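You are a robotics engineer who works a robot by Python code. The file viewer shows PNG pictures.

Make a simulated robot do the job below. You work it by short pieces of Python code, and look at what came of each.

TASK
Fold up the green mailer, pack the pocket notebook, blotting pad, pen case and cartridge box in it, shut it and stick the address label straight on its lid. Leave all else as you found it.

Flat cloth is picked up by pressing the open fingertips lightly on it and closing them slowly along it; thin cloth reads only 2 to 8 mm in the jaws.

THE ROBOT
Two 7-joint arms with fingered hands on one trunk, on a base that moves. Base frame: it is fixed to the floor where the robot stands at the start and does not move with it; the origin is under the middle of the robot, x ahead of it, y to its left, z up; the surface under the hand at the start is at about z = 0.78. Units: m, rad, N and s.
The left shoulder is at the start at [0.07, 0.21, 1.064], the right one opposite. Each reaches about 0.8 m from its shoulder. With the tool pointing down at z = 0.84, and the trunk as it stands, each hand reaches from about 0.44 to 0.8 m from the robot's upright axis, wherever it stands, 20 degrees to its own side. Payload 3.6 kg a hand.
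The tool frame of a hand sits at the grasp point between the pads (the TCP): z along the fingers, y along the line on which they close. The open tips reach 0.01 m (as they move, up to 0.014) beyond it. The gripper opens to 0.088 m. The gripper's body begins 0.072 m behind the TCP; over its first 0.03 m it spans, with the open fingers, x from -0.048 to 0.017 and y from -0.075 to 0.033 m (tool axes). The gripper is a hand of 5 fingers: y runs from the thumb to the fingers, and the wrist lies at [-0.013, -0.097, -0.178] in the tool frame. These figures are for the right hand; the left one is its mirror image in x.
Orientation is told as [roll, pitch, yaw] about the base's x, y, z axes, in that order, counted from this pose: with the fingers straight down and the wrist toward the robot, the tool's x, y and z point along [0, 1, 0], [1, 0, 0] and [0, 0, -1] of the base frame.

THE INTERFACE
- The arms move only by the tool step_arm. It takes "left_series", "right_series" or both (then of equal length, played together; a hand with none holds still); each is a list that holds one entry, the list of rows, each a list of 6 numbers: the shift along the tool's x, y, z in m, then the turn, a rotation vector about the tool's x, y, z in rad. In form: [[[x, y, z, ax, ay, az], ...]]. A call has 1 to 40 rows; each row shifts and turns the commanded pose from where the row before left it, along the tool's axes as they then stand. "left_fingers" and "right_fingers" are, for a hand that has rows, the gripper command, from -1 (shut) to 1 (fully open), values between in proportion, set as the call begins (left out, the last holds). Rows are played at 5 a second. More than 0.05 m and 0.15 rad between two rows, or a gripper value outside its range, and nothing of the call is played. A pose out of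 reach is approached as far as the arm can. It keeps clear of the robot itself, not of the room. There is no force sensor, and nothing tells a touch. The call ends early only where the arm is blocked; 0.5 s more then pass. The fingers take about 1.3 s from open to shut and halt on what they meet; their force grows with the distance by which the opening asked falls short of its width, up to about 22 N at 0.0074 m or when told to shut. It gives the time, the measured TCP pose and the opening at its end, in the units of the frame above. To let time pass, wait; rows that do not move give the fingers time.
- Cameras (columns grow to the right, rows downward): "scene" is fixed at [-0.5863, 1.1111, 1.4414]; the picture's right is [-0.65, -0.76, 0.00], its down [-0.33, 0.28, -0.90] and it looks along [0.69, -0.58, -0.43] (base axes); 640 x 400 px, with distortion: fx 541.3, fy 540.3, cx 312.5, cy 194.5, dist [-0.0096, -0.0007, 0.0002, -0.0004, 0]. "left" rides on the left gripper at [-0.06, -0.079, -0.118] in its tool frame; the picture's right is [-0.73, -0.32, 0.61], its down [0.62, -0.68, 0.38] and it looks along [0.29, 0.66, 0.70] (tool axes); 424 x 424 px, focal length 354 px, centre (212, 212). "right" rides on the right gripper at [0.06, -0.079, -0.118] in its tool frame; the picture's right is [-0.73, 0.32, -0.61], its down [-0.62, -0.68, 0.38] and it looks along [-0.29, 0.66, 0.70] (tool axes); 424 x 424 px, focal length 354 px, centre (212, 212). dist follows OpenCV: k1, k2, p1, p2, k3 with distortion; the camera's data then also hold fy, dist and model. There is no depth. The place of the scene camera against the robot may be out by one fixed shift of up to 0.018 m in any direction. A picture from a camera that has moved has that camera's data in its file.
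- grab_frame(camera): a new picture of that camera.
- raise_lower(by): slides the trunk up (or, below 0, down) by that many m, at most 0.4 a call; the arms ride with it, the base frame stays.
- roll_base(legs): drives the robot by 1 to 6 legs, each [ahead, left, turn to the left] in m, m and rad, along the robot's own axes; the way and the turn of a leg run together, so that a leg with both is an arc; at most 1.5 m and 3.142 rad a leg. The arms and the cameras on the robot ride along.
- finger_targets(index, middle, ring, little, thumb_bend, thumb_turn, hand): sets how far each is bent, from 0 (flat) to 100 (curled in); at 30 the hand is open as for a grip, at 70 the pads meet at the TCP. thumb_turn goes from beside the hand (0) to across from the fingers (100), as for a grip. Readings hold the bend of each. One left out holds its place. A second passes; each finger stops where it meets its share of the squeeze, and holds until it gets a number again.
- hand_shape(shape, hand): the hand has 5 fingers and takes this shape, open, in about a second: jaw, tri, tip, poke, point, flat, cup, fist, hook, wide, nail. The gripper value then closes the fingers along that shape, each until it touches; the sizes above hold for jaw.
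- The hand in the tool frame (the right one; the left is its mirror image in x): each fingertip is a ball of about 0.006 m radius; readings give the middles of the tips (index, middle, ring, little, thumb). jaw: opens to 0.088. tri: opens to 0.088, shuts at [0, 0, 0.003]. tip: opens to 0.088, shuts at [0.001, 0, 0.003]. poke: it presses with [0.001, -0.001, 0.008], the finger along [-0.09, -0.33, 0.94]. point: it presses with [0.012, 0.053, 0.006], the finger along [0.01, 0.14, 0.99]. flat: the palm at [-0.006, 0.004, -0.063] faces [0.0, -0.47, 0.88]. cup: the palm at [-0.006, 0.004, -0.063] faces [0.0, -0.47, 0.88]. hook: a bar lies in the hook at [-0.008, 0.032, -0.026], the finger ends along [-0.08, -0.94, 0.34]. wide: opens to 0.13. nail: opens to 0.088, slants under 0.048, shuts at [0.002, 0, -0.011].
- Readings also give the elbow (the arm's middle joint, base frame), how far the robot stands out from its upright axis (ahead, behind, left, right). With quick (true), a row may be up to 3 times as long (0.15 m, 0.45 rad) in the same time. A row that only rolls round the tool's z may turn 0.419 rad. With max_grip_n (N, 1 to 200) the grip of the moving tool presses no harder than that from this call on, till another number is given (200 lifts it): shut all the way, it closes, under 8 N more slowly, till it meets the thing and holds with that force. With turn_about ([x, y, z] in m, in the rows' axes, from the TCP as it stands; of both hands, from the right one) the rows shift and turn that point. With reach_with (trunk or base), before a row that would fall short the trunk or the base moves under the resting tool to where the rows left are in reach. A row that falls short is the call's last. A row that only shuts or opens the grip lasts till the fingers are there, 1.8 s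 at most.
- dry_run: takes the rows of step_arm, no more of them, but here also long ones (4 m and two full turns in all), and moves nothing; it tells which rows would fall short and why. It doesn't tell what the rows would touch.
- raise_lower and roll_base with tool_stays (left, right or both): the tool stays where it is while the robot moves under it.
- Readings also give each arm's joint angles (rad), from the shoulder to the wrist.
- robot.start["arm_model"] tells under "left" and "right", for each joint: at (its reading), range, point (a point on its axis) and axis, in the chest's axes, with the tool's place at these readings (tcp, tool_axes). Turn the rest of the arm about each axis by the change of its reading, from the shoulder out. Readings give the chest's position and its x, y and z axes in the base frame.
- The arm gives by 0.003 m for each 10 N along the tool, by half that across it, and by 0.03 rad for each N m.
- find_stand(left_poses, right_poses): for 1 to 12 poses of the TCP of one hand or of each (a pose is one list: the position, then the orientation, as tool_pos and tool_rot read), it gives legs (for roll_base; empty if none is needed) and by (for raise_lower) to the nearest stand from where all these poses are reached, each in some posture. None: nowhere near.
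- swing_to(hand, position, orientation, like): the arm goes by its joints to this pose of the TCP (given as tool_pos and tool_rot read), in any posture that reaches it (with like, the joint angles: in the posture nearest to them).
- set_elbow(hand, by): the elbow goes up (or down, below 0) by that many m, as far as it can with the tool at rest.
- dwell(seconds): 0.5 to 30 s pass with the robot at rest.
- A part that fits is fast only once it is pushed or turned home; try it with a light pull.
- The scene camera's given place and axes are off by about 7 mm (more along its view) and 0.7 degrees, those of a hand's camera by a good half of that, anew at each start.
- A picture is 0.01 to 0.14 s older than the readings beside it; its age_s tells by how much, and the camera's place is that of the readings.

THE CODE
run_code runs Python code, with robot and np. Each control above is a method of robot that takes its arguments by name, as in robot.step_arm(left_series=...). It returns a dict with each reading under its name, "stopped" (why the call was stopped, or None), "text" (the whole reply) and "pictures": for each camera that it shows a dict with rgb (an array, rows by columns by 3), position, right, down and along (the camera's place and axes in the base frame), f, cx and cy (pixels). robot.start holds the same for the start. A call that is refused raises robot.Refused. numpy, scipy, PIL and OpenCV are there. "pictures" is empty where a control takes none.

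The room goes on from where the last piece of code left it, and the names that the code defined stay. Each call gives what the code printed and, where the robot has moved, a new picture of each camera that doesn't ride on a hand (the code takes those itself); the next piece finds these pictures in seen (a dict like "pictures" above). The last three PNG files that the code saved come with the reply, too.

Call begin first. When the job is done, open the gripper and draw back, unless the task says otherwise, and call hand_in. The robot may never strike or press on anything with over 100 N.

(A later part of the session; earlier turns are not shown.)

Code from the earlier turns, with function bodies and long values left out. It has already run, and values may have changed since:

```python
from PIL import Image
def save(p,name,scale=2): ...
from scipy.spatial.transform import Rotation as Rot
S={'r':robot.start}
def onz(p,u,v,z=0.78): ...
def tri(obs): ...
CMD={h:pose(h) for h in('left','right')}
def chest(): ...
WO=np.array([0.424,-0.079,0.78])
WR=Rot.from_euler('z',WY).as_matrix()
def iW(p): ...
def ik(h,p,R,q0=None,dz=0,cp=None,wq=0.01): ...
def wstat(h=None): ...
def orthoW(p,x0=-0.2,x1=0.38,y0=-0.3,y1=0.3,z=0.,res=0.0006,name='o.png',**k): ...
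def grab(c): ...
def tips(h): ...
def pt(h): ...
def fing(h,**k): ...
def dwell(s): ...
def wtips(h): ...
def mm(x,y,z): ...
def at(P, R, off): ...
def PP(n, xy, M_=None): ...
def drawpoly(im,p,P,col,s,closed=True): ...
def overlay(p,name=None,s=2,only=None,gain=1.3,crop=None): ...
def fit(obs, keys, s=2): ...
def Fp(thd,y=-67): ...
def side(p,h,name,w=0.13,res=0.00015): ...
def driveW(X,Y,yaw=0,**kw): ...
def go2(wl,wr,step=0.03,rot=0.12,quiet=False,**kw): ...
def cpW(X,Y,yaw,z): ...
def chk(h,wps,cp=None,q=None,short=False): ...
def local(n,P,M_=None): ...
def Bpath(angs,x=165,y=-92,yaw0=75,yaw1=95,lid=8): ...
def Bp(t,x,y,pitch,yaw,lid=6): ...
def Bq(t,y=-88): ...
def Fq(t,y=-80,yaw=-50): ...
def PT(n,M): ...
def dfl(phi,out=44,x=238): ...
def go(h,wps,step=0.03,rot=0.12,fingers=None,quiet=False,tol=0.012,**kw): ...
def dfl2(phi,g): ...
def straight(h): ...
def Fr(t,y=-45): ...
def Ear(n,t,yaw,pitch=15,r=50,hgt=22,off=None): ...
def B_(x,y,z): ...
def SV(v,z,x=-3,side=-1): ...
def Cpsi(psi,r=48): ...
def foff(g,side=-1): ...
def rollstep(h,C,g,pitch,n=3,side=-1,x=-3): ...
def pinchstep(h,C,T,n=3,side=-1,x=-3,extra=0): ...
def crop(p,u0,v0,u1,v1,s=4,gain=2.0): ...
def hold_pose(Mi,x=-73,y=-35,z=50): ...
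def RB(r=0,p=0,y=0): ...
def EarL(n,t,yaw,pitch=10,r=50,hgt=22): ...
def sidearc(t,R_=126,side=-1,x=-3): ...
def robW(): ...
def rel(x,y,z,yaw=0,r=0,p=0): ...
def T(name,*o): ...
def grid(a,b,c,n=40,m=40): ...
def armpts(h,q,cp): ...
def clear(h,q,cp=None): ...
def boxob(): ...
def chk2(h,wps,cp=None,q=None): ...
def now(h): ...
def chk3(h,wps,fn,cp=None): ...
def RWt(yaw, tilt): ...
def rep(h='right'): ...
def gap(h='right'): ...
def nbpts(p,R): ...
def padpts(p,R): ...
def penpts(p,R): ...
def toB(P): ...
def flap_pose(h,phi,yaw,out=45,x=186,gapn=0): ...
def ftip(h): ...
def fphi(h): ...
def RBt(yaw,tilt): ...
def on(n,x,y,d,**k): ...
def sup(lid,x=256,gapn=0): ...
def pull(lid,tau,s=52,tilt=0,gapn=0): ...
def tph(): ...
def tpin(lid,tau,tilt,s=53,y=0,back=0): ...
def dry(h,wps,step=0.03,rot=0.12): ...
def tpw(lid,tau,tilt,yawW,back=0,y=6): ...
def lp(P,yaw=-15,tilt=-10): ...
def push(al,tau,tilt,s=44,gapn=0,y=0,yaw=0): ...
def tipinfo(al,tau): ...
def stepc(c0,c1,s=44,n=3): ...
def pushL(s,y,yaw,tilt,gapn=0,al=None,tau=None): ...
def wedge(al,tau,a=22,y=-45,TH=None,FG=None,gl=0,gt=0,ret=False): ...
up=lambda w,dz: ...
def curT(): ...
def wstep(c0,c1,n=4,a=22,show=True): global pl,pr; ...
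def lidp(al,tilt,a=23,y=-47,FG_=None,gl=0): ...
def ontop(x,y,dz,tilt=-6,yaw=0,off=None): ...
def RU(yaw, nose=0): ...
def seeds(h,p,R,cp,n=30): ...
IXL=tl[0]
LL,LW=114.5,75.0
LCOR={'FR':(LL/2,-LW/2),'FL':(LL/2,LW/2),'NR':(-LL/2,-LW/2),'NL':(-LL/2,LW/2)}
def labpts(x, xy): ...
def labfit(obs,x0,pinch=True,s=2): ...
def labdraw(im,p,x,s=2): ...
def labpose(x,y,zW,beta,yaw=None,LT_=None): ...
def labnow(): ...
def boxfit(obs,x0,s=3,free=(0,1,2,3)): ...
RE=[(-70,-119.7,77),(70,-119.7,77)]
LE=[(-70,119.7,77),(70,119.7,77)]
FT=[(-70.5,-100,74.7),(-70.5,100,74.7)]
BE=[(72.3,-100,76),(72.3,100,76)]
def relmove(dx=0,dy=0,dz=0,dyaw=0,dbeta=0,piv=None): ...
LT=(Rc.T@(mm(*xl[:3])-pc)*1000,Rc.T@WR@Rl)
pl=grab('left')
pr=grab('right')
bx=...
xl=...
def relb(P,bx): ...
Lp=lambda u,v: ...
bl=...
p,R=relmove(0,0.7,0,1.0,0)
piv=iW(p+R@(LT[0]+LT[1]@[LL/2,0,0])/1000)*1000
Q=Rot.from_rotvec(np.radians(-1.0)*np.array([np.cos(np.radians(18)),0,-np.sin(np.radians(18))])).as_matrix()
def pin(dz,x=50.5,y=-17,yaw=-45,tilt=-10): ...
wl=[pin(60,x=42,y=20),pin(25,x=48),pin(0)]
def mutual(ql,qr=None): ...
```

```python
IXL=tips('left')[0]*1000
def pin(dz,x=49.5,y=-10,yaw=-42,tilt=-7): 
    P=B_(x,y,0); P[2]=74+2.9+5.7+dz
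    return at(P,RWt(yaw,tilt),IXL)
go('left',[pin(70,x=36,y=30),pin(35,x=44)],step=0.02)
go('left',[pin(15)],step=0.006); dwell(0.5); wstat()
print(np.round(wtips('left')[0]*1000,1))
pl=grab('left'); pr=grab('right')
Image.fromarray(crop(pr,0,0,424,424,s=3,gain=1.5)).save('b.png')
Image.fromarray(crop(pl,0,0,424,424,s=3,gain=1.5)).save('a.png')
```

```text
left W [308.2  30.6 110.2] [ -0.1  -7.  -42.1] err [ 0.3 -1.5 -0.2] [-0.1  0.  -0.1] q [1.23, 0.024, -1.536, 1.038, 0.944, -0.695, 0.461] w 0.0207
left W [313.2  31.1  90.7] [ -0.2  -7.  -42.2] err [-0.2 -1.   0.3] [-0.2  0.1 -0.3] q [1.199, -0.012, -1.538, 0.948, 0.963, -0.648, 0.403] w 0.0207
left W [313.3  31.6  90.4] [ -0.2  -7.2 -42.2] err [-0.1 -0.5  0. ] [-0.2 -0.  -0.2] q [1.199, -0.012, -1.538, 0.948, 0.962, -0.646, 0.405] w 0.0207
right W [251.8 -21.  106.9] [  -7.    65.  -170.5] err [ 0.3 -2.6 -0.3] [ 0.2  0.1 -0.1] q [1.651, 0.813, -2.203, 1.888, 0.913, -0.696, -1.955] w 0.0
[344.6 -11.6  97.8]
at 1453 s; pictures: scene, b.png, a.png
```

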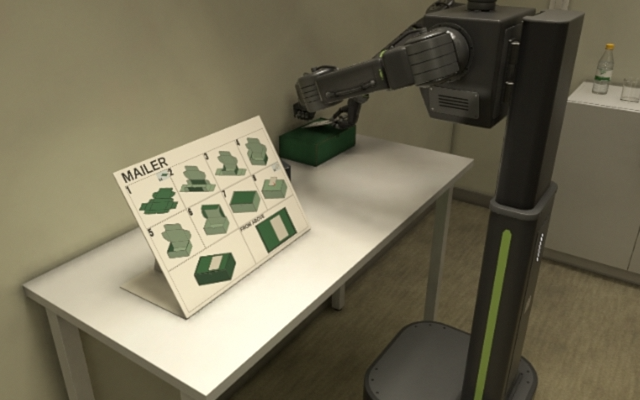

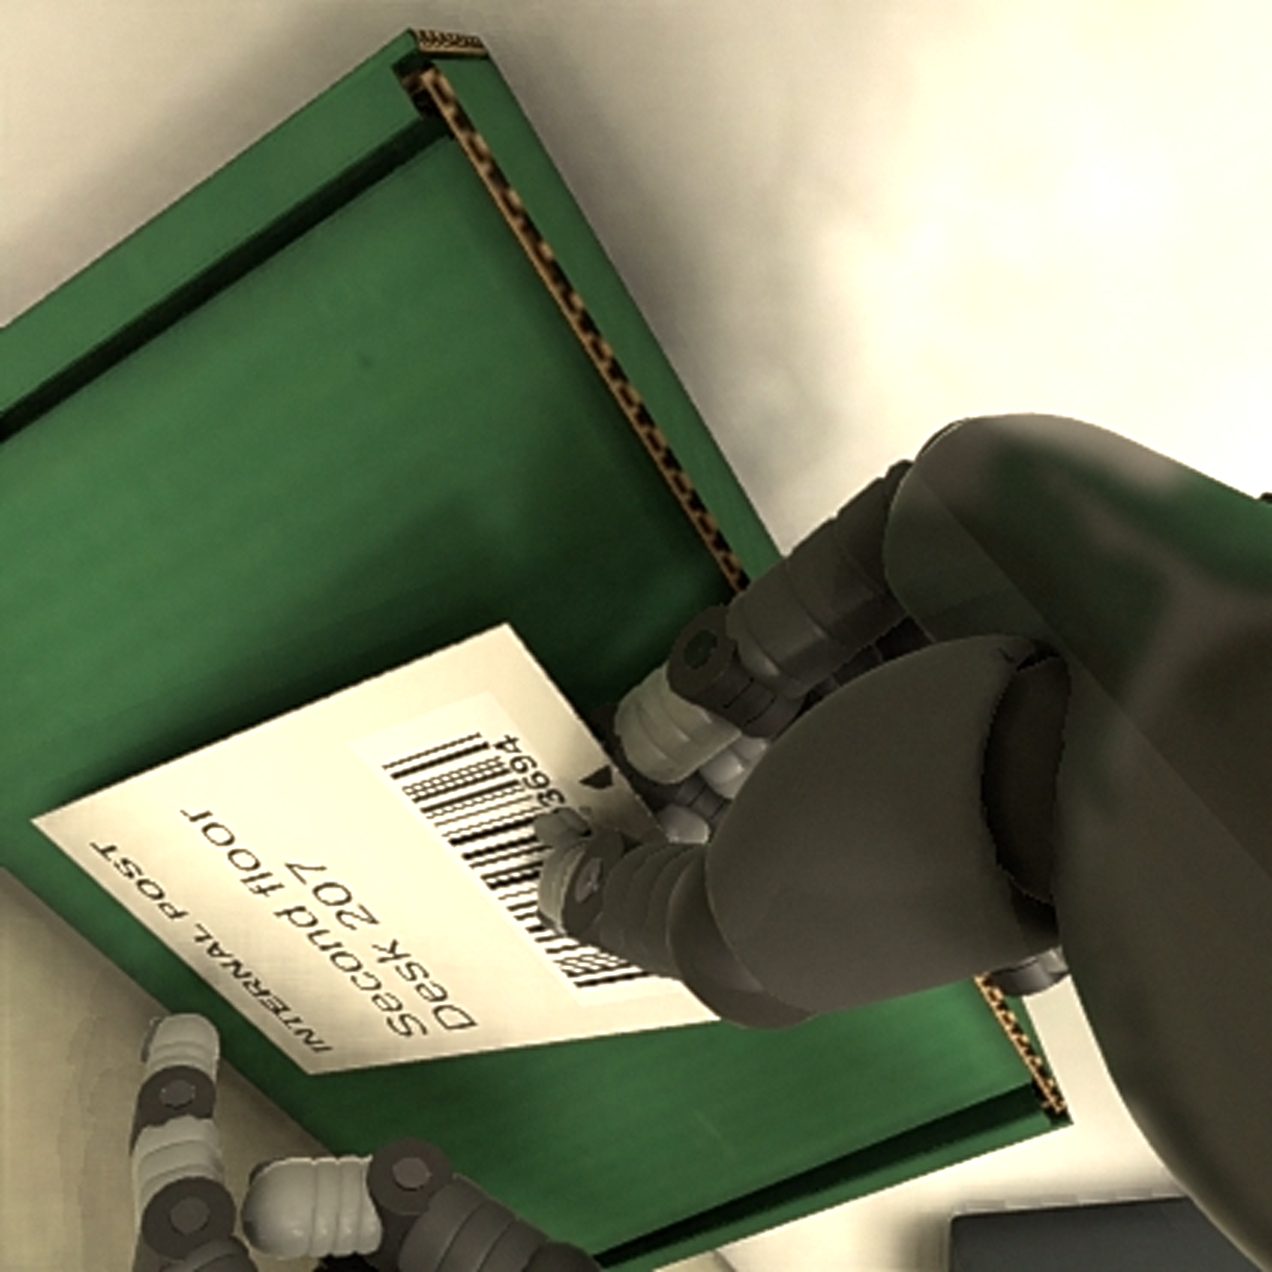

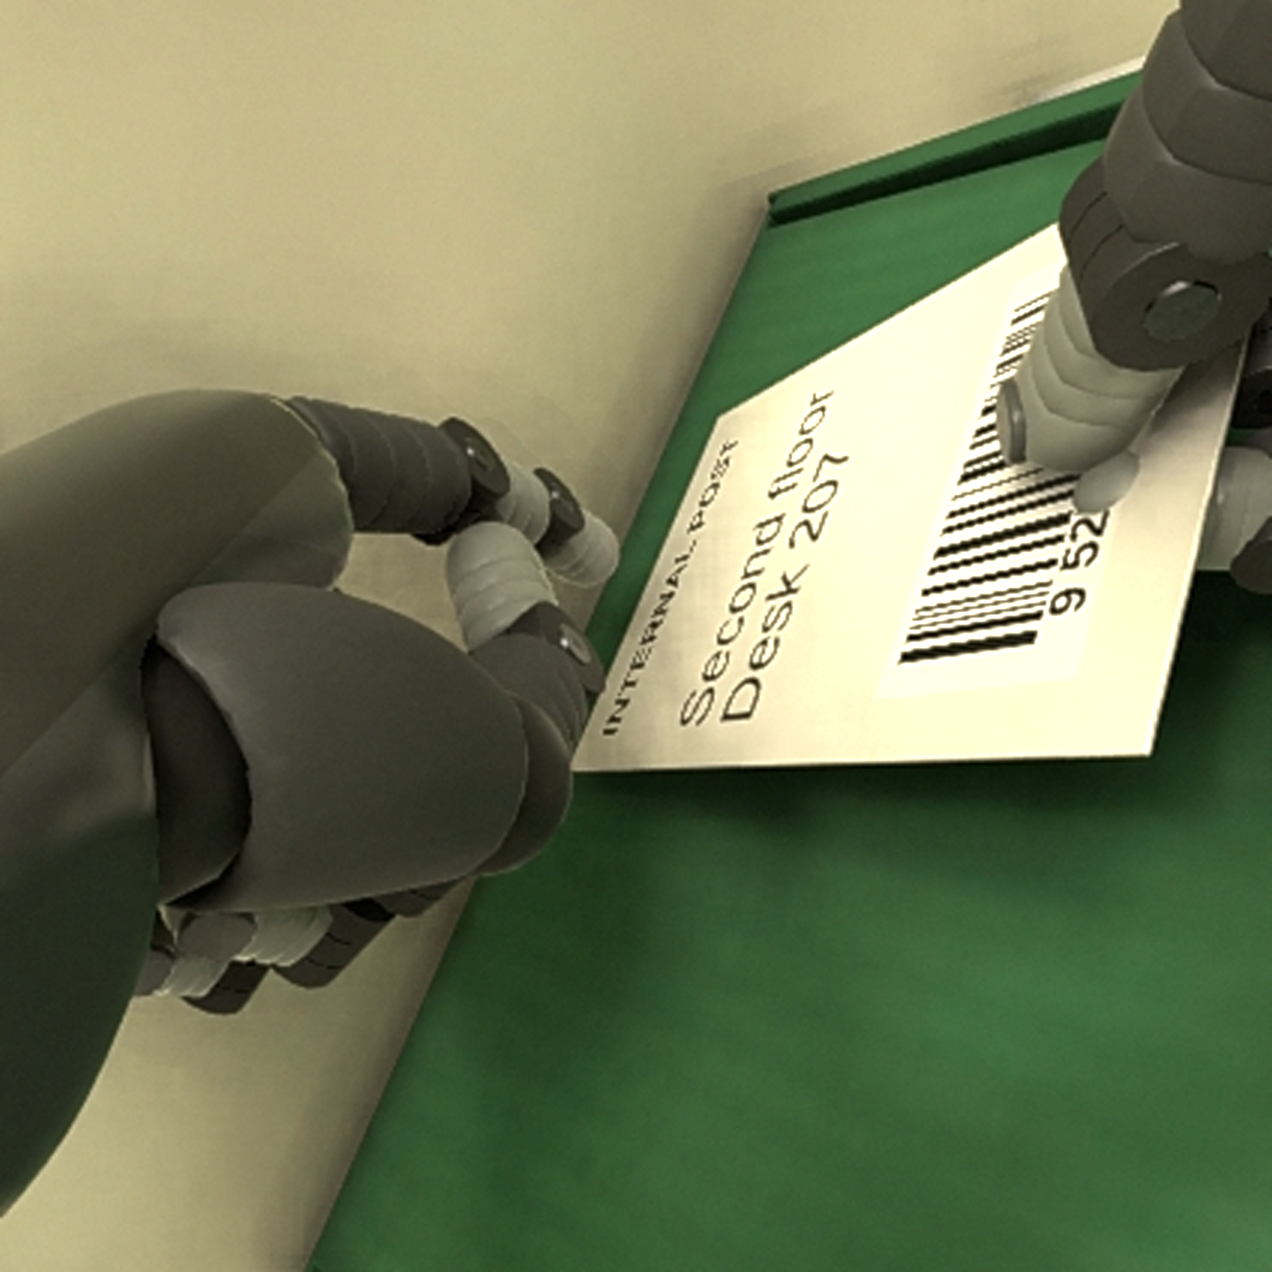

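```python
bx=boxfit([(pr,RE,0,327),(pr,RE,408,30),(pr,LE,645,1271),(pr,LE,1072,1121),(pr,FT,432,75),(pr,FT,740,585),(pr,FT,1057,1105),(pr,BE,2,868),(pr,BE,160,1006),(pr,BE,330,1152)],[295,-2,0,0.9])
xl=labfit([(pr,'FR',30,821),(pr,'FL',311,1075),(pr,'NR',505,622),(pr,('FL','NL'),715,1021),(pr,('NR','NL'),660,830)],labnow(),s=3)
print(relb(labpts(xl,[LCOR[k] for k in ['FR','FL','NL','NR']]),bx).tolist(), xl[3]-bx[3])
xl2=labfit([(pl,'FR',720,416),(pl,'NL',1150,756),(pl,('FL','NL'),580,770),(pl,('FR','NR'),1055,226),(pl,('NR','NL'),1243,350),(pl,('FR','FL'),603,695)],xl,s=3,pinch=False)
bl=boxfit([(pl,RE,770,194),(pl,RE,1138,70),(pl,BE,768,222),(pl,BE,640,505),(pl,BE,465,895),(pl,BE,305,1265)],[294,-1,-2,0.5],s=3,free=(0,1,3))
print(relb(labpts(xl2,[LCOR[k] for k in ['FR','FL','NL','NR']]),bl).tolist(), xl2[3]-bl[3])
Xt,e=tri([(pr,186/3-.33,1042/3-.33),(pl,588/3-.33,552/3-.33)]); Xt=iW(Xt)*1000; print('tip by cameras',np.round(Xt,1),'rel right box',relb(Xt,bx),'rel left box',relb(wtips('left')[0]*1000,bl))
```

```text
box [291.    0.3  -2.4   0.1] res [-0.4 -0.2  0.7  1.1 -0.5 -0.2 -0.6  1.   0.9  0.4]
label [294.1 -19.8  95.    2.5  18.5   1.9] res [ 0.5  0.2 -0.7 -0.2 -0.5  0.3 -0.1  0.8 -0.4]
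[[58.5, -55.3, 78.0], [56.1, 19.7, 80.4], [-52.4, 15.0, 116.8], [-50.0, -59.9, 114.4]] 2.4470168739777143
label [298.  -19.4  92.7   1.4  18.2   0.3] res [-0.4  0.6 -0.2  0.   0.6  0.4  0.5  0.3]
box [293.6   2.   -2.   -0.1] res [-0.4  0.3 -0.5  0.2  0.7 -0.5]
[[59.8, -57.4, 76.6], [57.8, 17.6, 76.9], [-50.9, 14.6, 112.8], [-48.9, -60.3, 112.4]] 1.5632830365799584
tip by cameras [343.6 -11.8  95.6] rel right box [[ 52.6 -12.1  98.1]] rel left box [[ 51.  -13.5  99.8]]
at 1453 s; pictures: none, as the robot has not moved
```

```python
go('right',[relmove(-0.5,0,0,-1.8,0)],step=0.003,rot=0.02)
go('right',[relmove(0,0,-3.5)],step=0.0015); dwell(0.5)
pl=grab('left'); pr=grab('right')
Image.fromarray(crop(pr,0,0,424,424,s=3,gain=1.5)).save('b.png')
Image.fromarray(crop(pl,0,0,424,424,s=3,gain=1.5)).save('a.png')
```

```text
right W [251.9 -16.4 106.5] [  -6.9   64.9 -172.1] err [ 0.9 -0.9 -0.7] [ 0.1  0.2 -0.1] q [1.639, 0.799, -2.19, 1.89, 0.894, -0.723, -1.906] w 0.0
right W [253.  -16.3 103.1] [  -7.    64.9 -172.1] err [ 1.9 -0.9 -0.6] [ 0.1  0.2 -0. ] q [1.63, 0.798, -2.189, 1.885, 0.887, -0.719, -1.902] w 0.0
at 1455 s; pictures: scene, b.png, a.png
```

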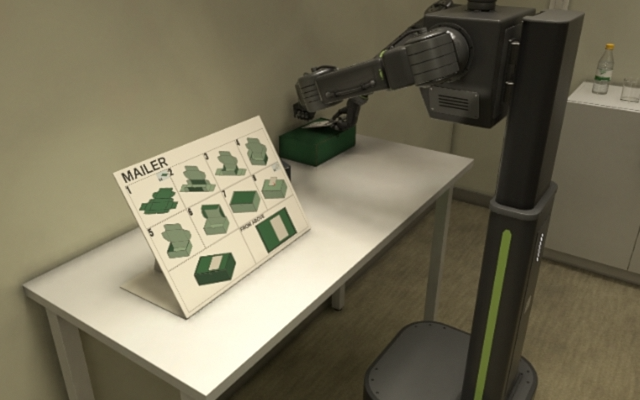

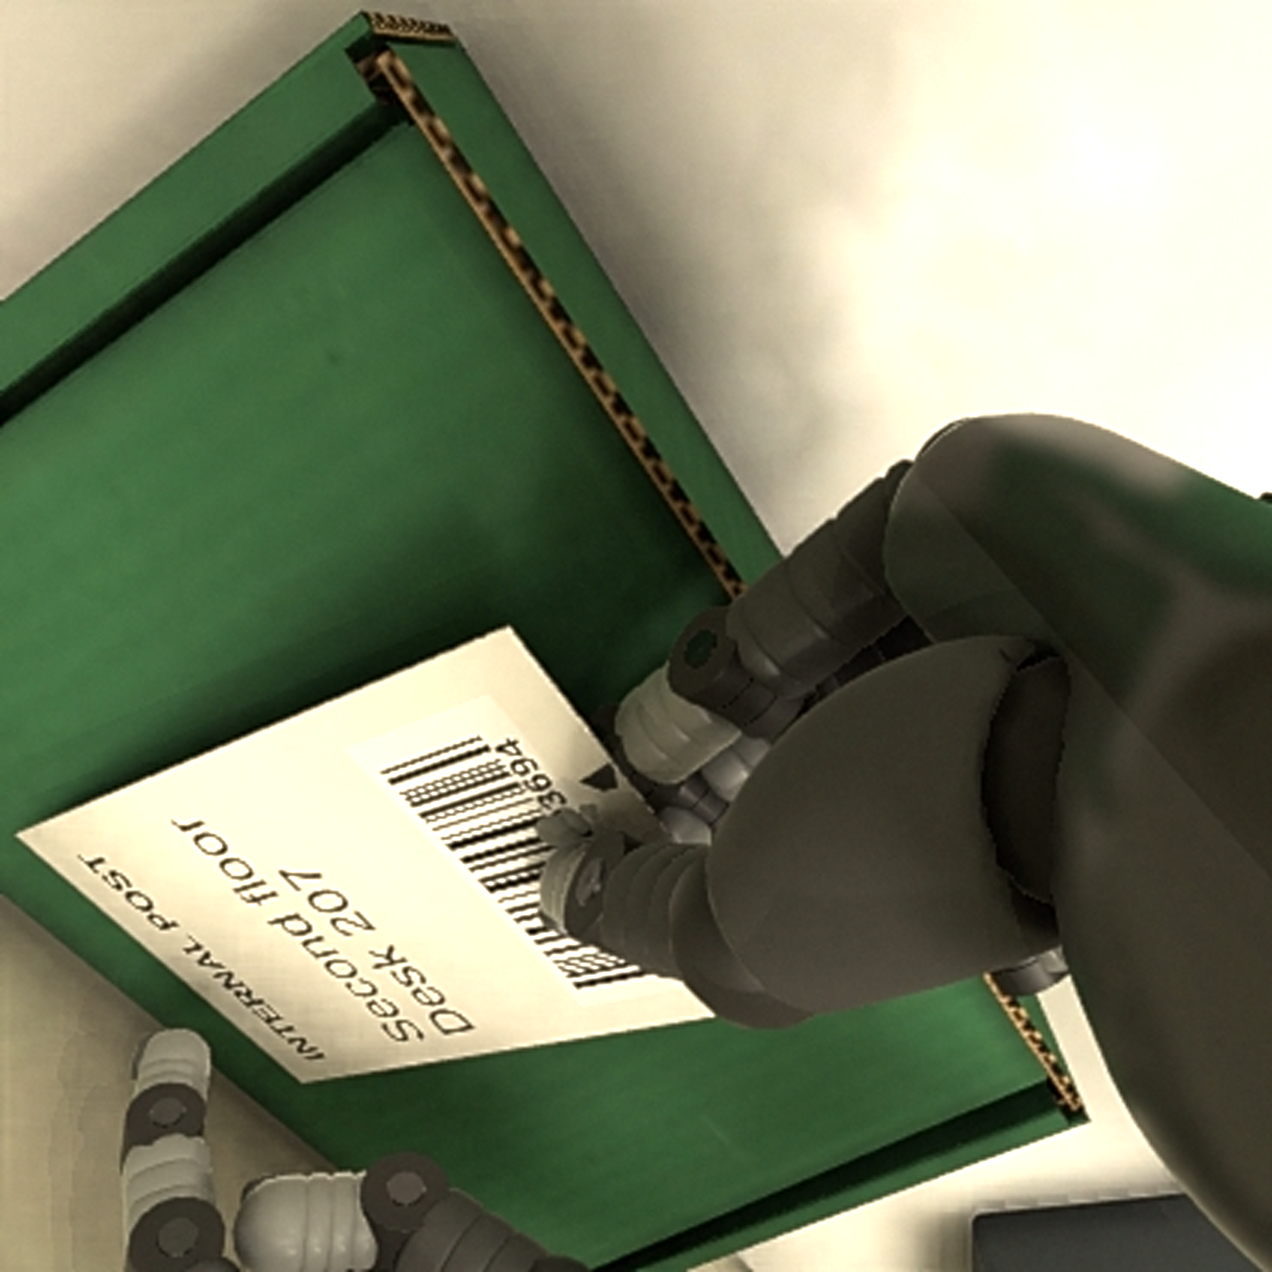

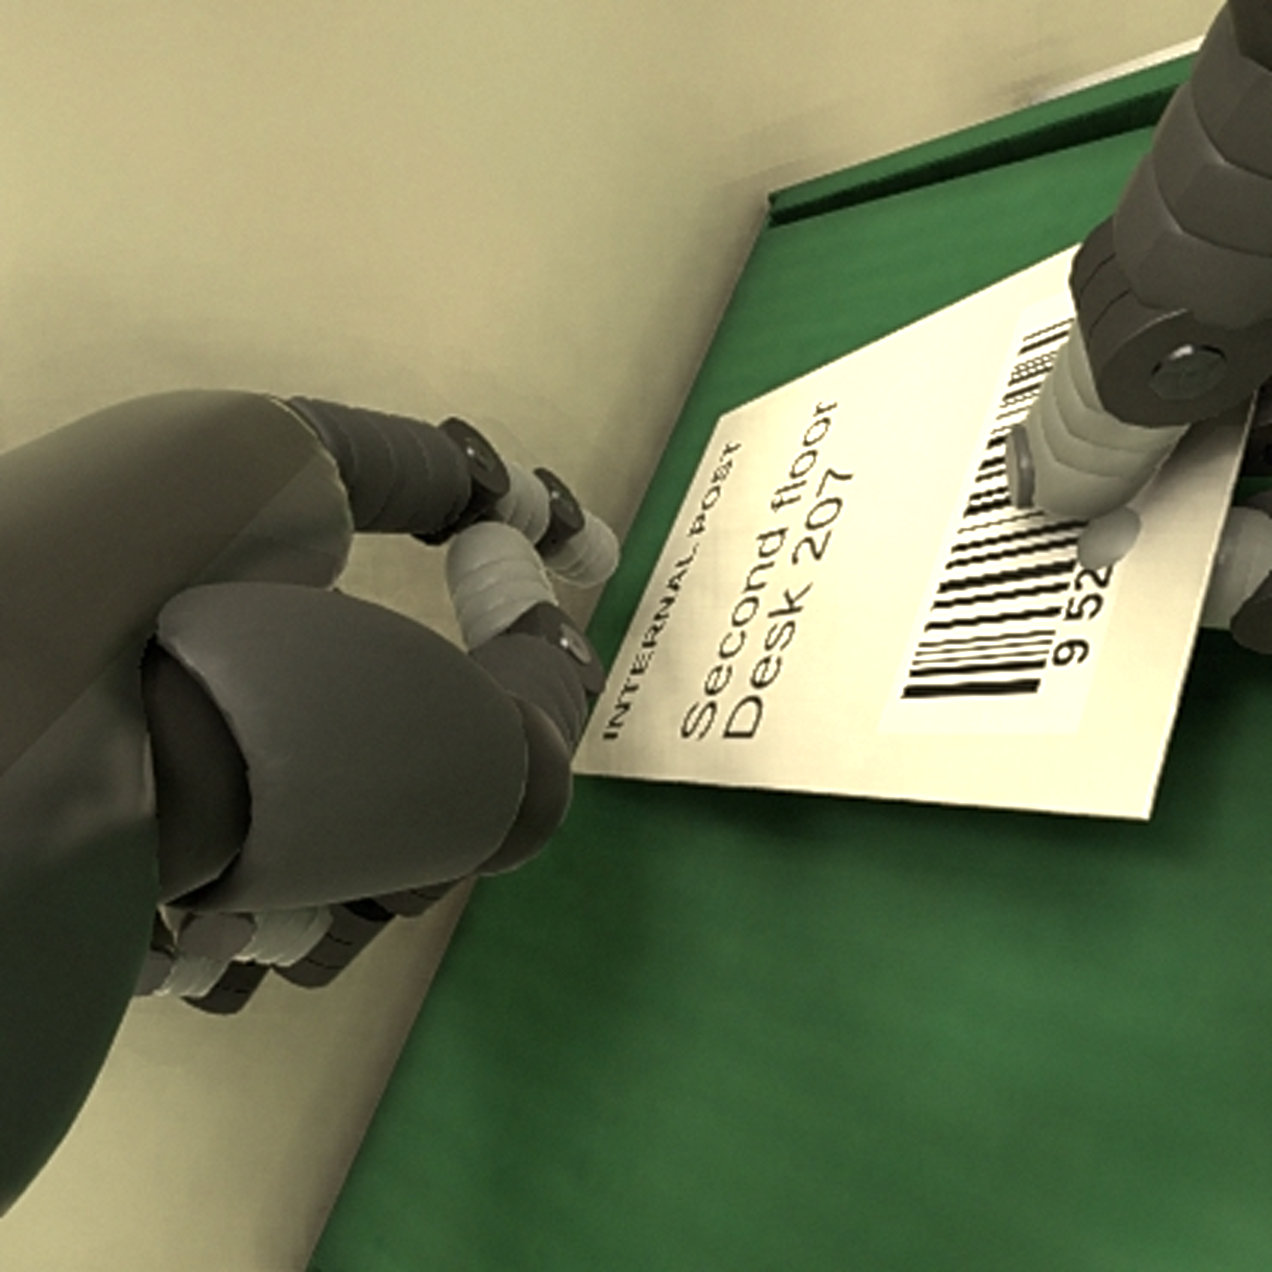

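```python
bx=boxfit([(pr,RE,0,300),(pr,RE,364,12),(pr,LE,680,1271),(pr,LE,1089,1120),(pr,FT,387,60),(pr,FT,738,592),(pr,FT,1074,1103),(pr,BE,2,893),(pr,BE,160,1027),(pr,BE,335,1172)],[295,-2,0,0.9])
xl=labfit([(pr,'FR',15,835),(pr,'FL',304,1084),(pr,'NR',510,626),(pr,('FL','NL'),712,1017),(pr,('NR','NL'),662,828)],labnow(),s=3)
print(relb(labpts(xl,[LCOR[k] for k in ['FR','FL','NL','NR']]),bx).tolist(), xl[3]-bx[3])
def onp(p,u,v,z,s=3): return iW(onz(p,(u+.5)/s-.5,(v+.5)/s-.5,WO[2]+z/1000))*1000
print('far edge on lid plane',relb([onp(pr,15,835,76+bx[2]),onp(pr,304,1084,76+bx[2])],bx).tolist())
xl2=labfit([(pl,'FR',721,415),(pl,'NL',1150,820),(pl,('FL','NL'),580,774),(pl,('FR','NR'),1075,246),(pl,('NR','NL'),1253,400),(pl,('FR','FL'),604,695)],xl,s=3,pinch=False)
print(relb(labpts(xl2,[LCOR[k] for k in ['FR','FL','NL','NR']]),bl).tolist(), xl2[3]-bl[3])
```

```text
box [290.9   1.3  -2.4   0.1] res [-0.2 -0.5  1.   1.2 -0.1 -0.7 -0.8  0.4  1.1  1.3]
label [294.3 -16.8  92.1   0.3  16.6   0.5] res [ 0.5  0.3 -0.8 -0.3 -0.5  0.3 -0.3  0.9 -0.1]
[[58.3, -55.4, 77.8], [58.2, 19.6, 78.4], [-51.5, 19.2, 111.2], [-51.4, -55.8, 110.6]] 0.20094271054052795
far edge on lid plane [[60.3, -55.1, 76.0], [60.5, 22.1, 76.0]]
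label [298.  -17.3  90.7  -0.5  16.7  -1.1] res [-0.4  0.8 -0.2  0.1  0.7  0.4  0.5  0.3]
[[59.2, -57.2, 77.0], [59.3, 17.8, 75.6], [-50.4, 18.5, 108.5], [-50.5, -56.5, 109.9]] -0.3859296799969023
at 1455 s; pictures: none, as the robot has not moved
```

```python
go('left',[pin(4,x=48.5)],step=0.003); print(np.round(tips('left')[0]*1000,1))
pr1=grab('right')
go('left',[pin(1,x=48.5)],step=0.0015); print(np.round(tips('left')[0]*1000,1))
pr2=grab('right')
go('left',[pin(-1.5,x=48.5)],step=0.0015); print(np.round(tips('left')[0]*1000,1))
pl=grab('left'); pr=grab('right')
Image.fromarray(np.hstack([crop(p,30,280,140,400,s=4,gain=1.3) for p in (pr1,pr2,pr)])).save('c.png')
Image.fromarray(crop(pl,0,0,424,424,s=2,gain=1.5)).save('a.png')
```

```text
left W [312.   31.   79.6] [ -0.2  -7.2 -42.2] err [-0.4 -1.1  0.2] [-0.2 -0.  -0.2] q [1.18, -0.019, -1.541, 0.927, 0.951, -0.628, 0.4] w 0.0207
[-11.   52.7  -0.8]
left W [312.   31.2  76.4] [ -0.2  -7.3 -42.1] err [-0.4 -0.9  0. ] [-0.3 -0.1 -0.1] q [1.175, -0.024, -1.541, 0.916, 0.951, -0.62, 0.394] w 0.0207
[-11.   52.7  -0.8]
left W [312.   31.5  75.5] [ -0.2  -7.  -42.2] err [-0.4 -0.6  1.6] [-0.1  0.1 -0.2] q [1.173, -0.028, -1.541, 0.902, 0.963, -0.618, 0.379] w 0.0209
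[-10.7  52.8  -0.9]
at 1458 s; pictures: scene, c.png, a.png
```

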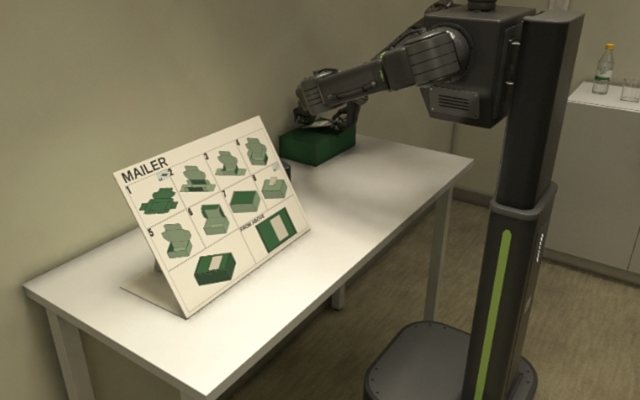

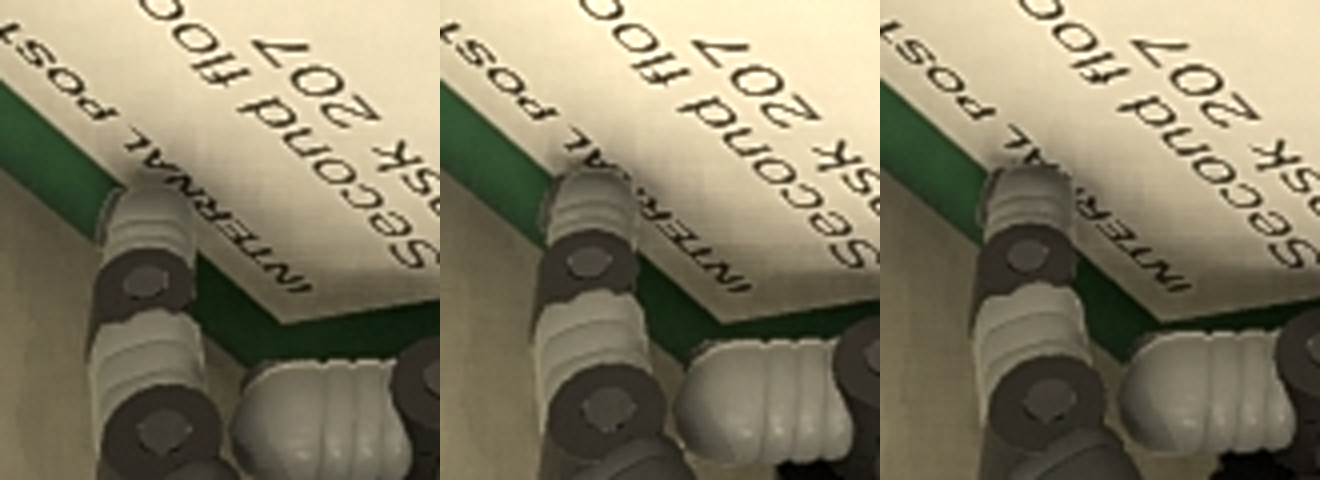

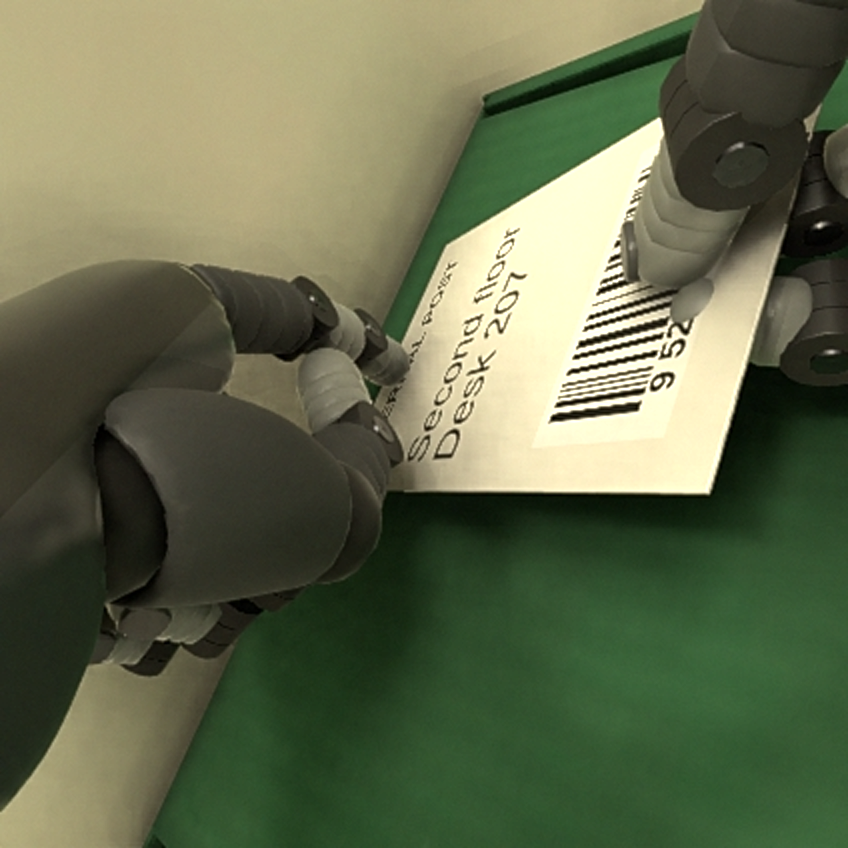

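```python
fing('right',index=68,middle=69,thumb_bend=48)
dwell(1.0)
print(np.round(tips('right')*1000,1).tolist()); wstat()
pl=grab('left'); pr=grab('right')
Image.fromarray(crop(pr,0,0,424,424,s=2,gain=1.5)).save('b.png')
Image.fromarray(crop(pl,0,0,424,424,s=2,gain=1.5)).save('a.png')
```

```text
[[6.3, 4.9, 3.5], [-8.5, 6.3, 3.6], [-21.1, -4.7, -55.1], [-31.9, -3.6, -59.6], [-4.5, -31.6, 3.1]]
left W [312.1  31.6  75.4] [ -0.2  -7.  -42.2] err [-0.3 -0.5  1.5] [-0.1  0.1 -0.2] q [1.173, -0.03, -1.541, 0.902, 0.965, -0.618, 0.377] w 0.021
right W [252.5 -16.1 103.2] [  -7.    64.9 -172.1] err [ 1.4 -0.7 -0.5] [ 0.1  0.2 -0. ] q [1.63, 0.798, -2.189, 1.883, 0.888, -0.719, -1.902] w 0.0231
at 1460 s; pictures: scene, b.png, a.png
```

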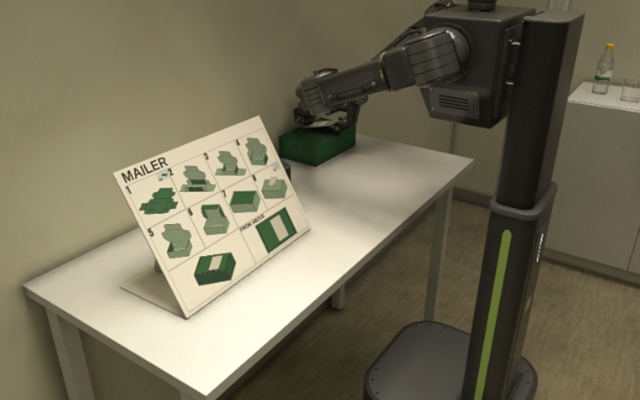

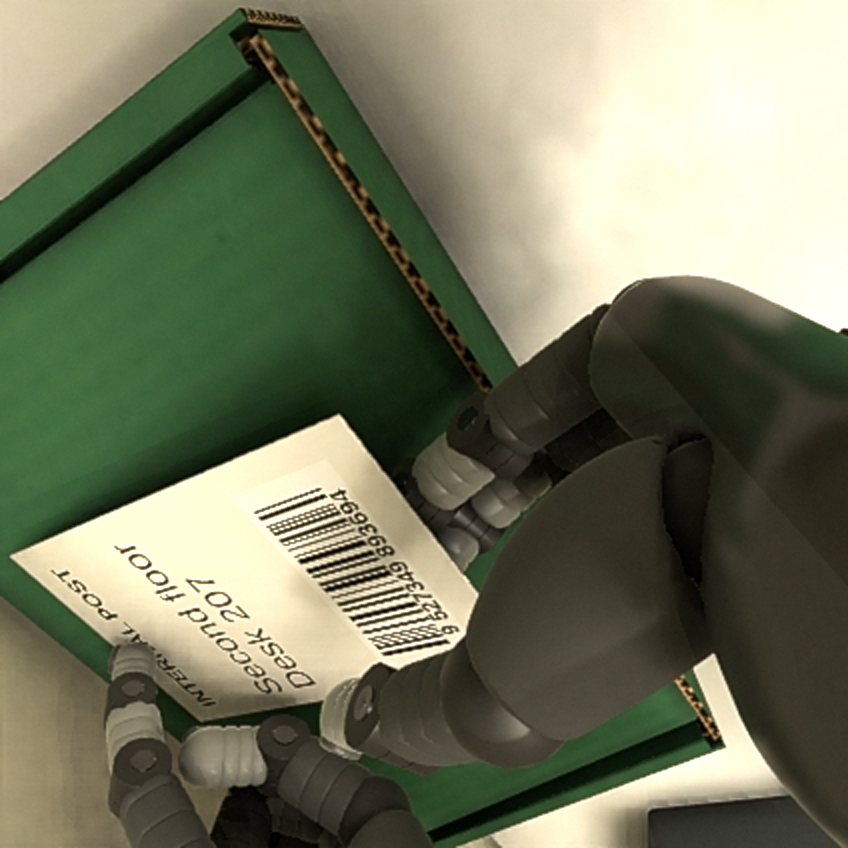

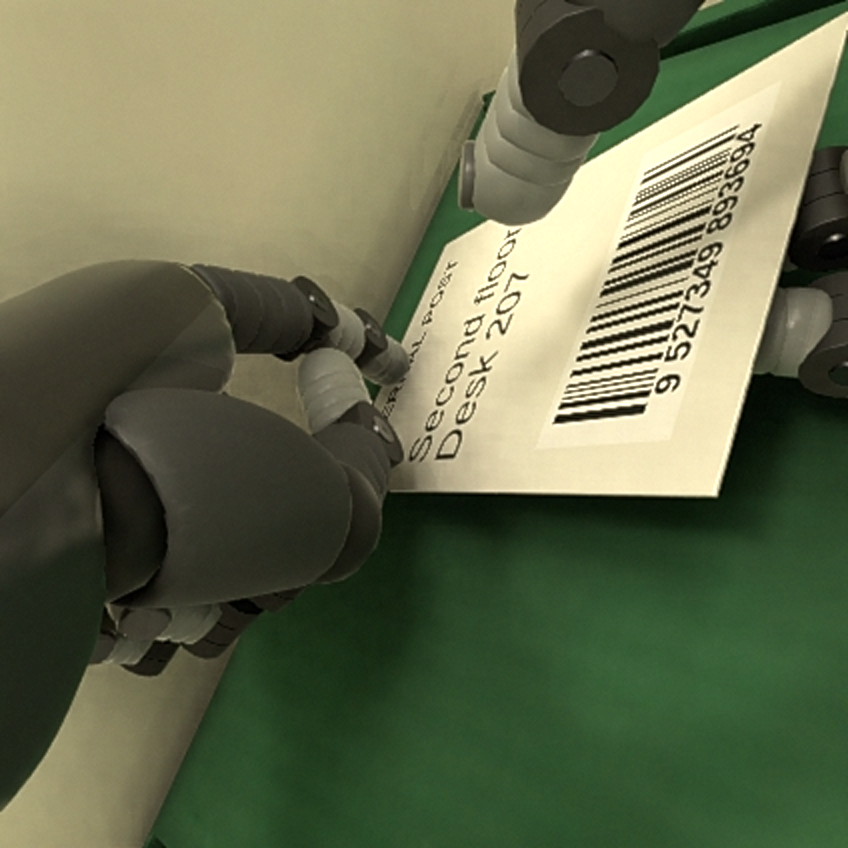

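```python
def ballpiv():
    p,R=CMD['right']; return iW(p+R@tips('right')[:2].mean(0))*1000
print(np.round(ballpiv(),1))
w=relmove(-3,0,-9,0,12,piv=ballpiv())
print(mutual(S['r']['left_joint angles'],ik('right',*w)['q']))
go2([pin(-2.2,x=48.5)],[w],step=0.002,rot=0.03)
print(np.round(wtips('right')[:2]*1000,1).tolist())
pl=grab('left'); pr=grab('right')
Image.fromarray(crop(pr,0,0,424,424,s=2,gain=1.5)).save('b.png')
Image.fromarray(crop(pl,0,0,424,424,s=2,gain=1.5)).save('a.png')
```

```text
[251.5 -13.9  97.2]
(16, 'cam', 'body')
left W [312.8  30.6  73.8] [ -0.1  -7.  -42.1] err [ 0.4 -1.5  0.6] [-0.1  0.  -0.1] q [1.178, -0.026, -1.539, 0.913, 0.962, -0.627, 0.386] w 0.021
right W [249.4 -16.8  94.9] [  -9.6   53.  -174.4] err [ 0.  -1.3  0.3] [ 0.1  0.1 -0.1] q [1.648, 0.752, -2.152, 1.761, 1.335, -0.775, -2.232] w 0.0231
[[250.6, -22.3, 88.3], [246.5, -8.0, 88.6]]
at 1462 s; pictures: scene, b.png, a.png
```

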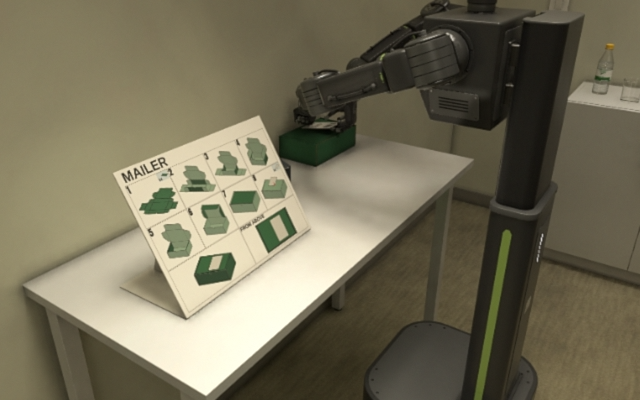

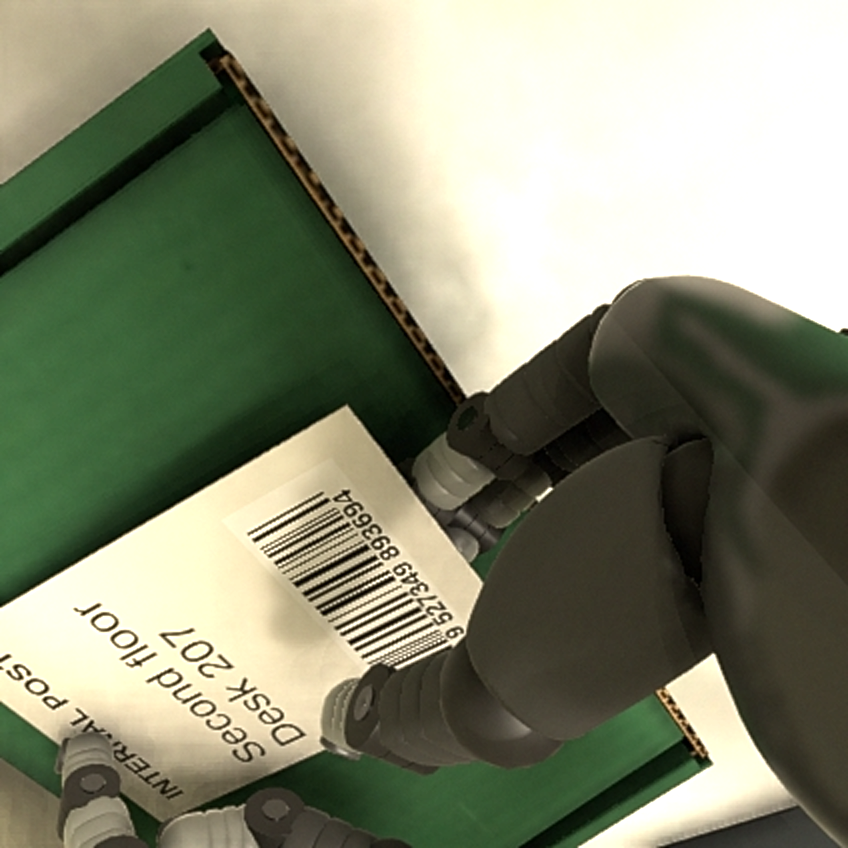

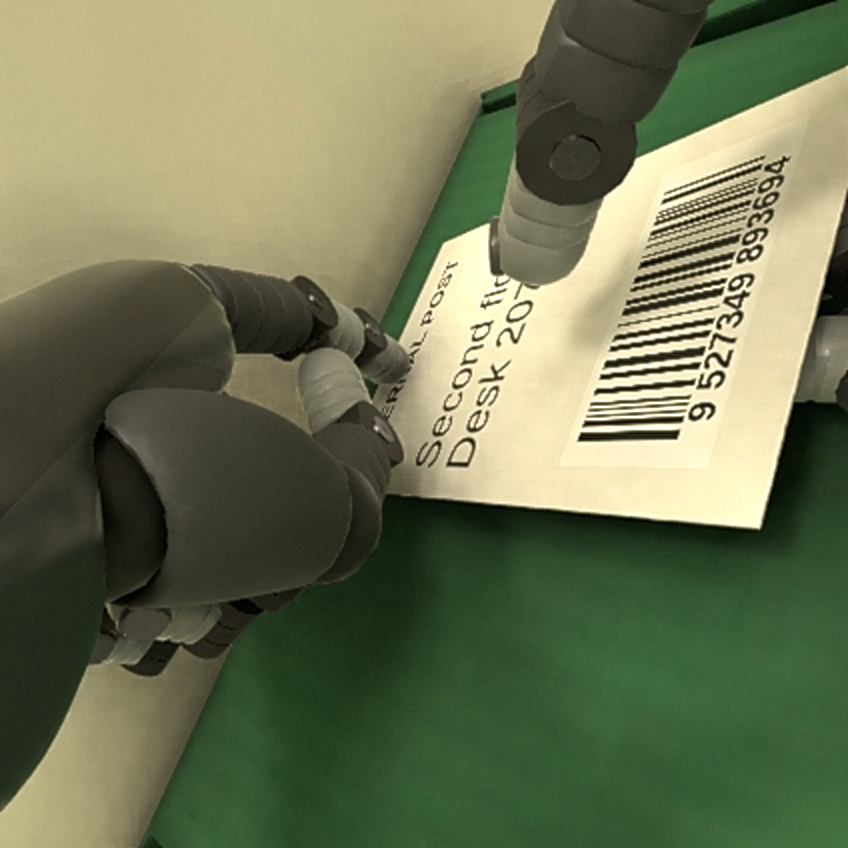

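```python
go('left',[pin(-3.4,x=48.5)],step=0.001)
go2([pin(-3.8,x=48.5)],[relmove(-9,0,-1)],step=0.0015)
pl=grab('left'); Image.fromarray(crop(pl,0,0,424,424,s=2,gain=1.5)).save('c.png')
go2([pin(-4.4,x=48.5)],[relmove(-18,0,0)],step=0.0015)
dwell(0.5)
pl=grab('left'); pr=grab('right')
Image.fromarray(crop(pr,0,0,424,424,s=2,gain=1.5)).save('b.png')
Image.fromarray(crop(pl,0,0,424,424,s=2,gain=1.5)).save('a.png')
```

```text
left W [312.5  30.2  73.4] [ -0.2  -7.1 -42.2] err [ 0.1 -2.   1.4] [-0.2  0.1 -0.3] q [1.176, -0.028, -1.538, 0.908, 0.963, -0.621, 0.38] w 0.0209
left W [312.2  30.4  73.3] [ -0.2  -7.2 -42.1] err [-0.2 -1.8  1.7] [-0.2 -0.  -0.1] q [1.175, -0.026, -1.539, 0.913, 0.958, -0.621, 0.387] w 0.0213
right W [241.7 -17.2  94.4] [  -9.6   53.2 -174.5] err [ 1.2 -1.7  0.8] [ 0.1 -0.1 -0.2] q [1.649, 0.768, -2.157, 1.799, 1.299, -0.778, -2.196] w 0.023
left W [311.7  31.1  73. ] [ -0.2  -6.9 -42.1] err [-0.7 -1.   2. ] [-0.1  0.2 -0.1] q [1.175, -0.028, -1.539, 0.909, 0.96, -0.625, 0.384] w 0.0214
right W [221.7 -16.7  92.6] [  -9.6   53.  -174.4] err [-0.7 -1.3 -1. ] [ 0.1  0.1 -0.1] q [1.651, 0.805, -2.166, 1.88, 1.234, -0.792, -2.131] w 0.0277
at 1468 s; pictures: scene, c.png, b.png, a.png
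```

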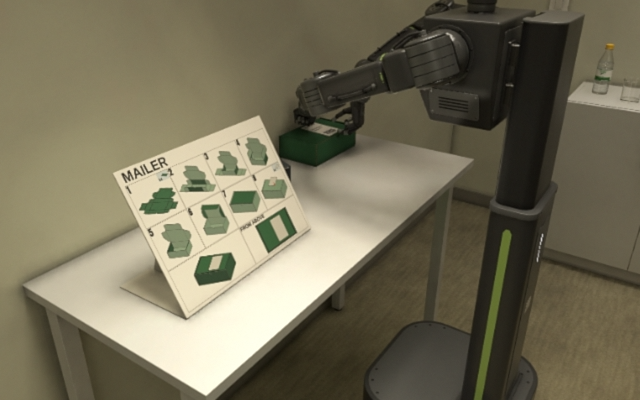

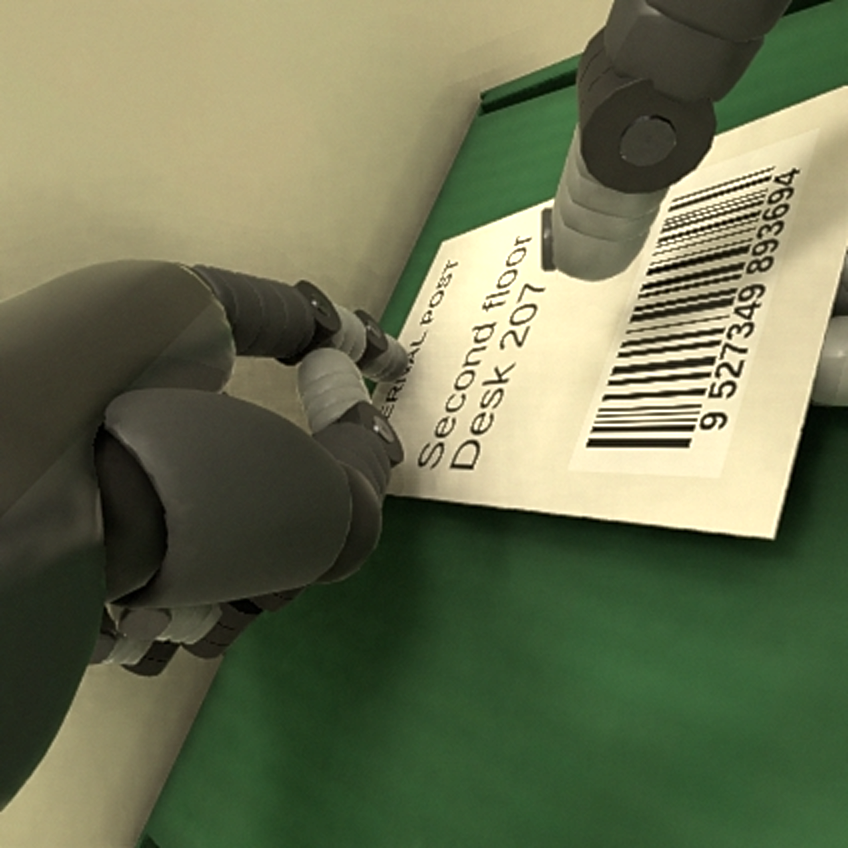

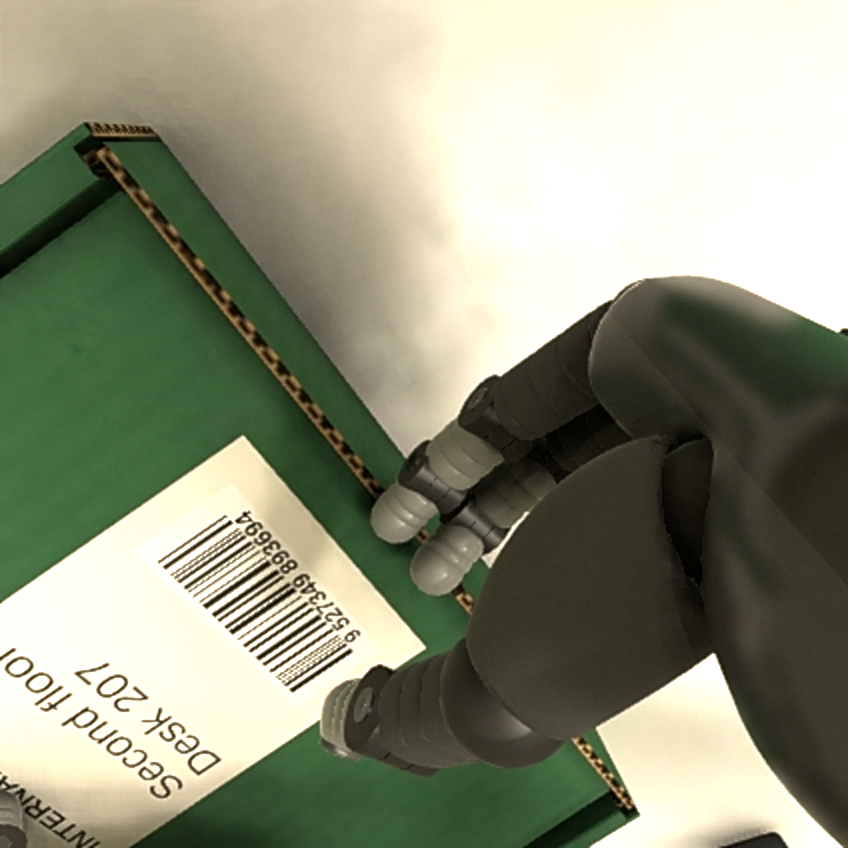

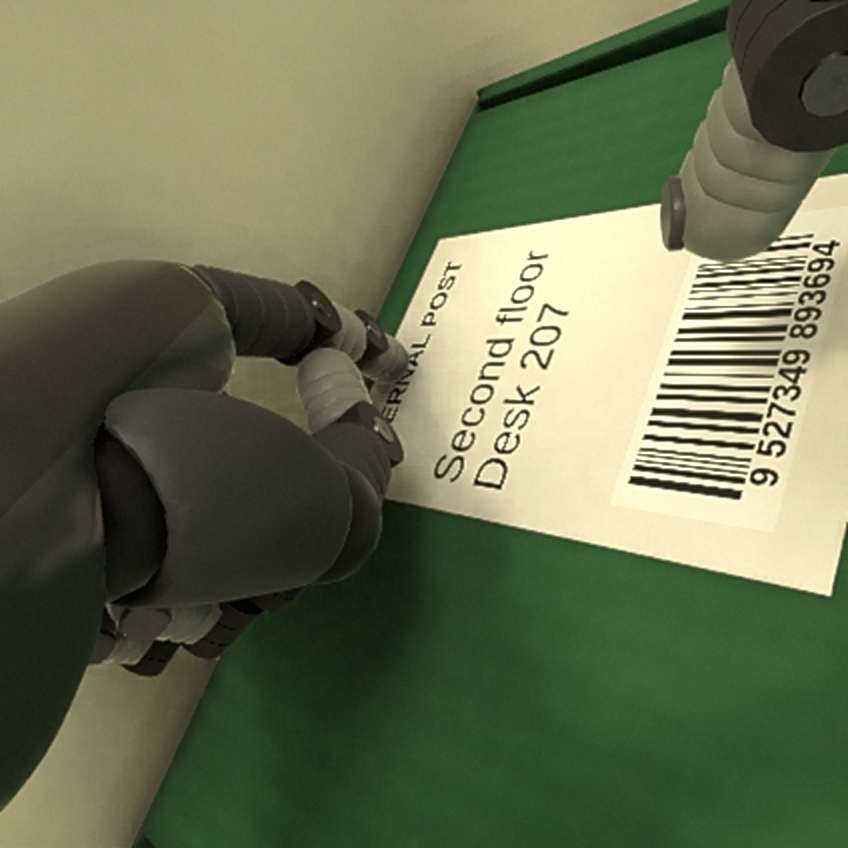

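```python
go('right',[relmove(-25,-5,8)],step=0.008)
go('right',[(mm(205,-10,165),RU(10,35))],step=0.015,rot=0.06); dwell(0.5)
print(mutual(S['r']['left_joint angles']))
pr=grab('right')
Image.fromarray(crop(pr,0,0,424,424,s=3,gain=1.3)).save('b.png')
orthoW(pr,0.2,0.385,-0.135,0.135,z=0.0725,res=0.00025,name='o.png')
```

```text
right W [197.3 -22.3 100.4] [  -9.6   53.1 -174.3] err [-0.1 -1.8 -1.2] [ 0.1 -0.   0.1] q [1.676, 0.871, -2.173, 1.995, 1.173, -0.827, -2.072] w 0.0247
right W [205.4 -12.2 165.6] [  -0.5   55.2 -170.6] err [ 0.4 -2.2  0.6] [ 0.3 -0.2 -0.2] q [1.803, 0.827, -2.124, 2.07, 1.206, -1.016, -1.951] w 0.0249
(44, 'cam', 'body')
at 1471 s; pictures: scene, b.png, o.png
```

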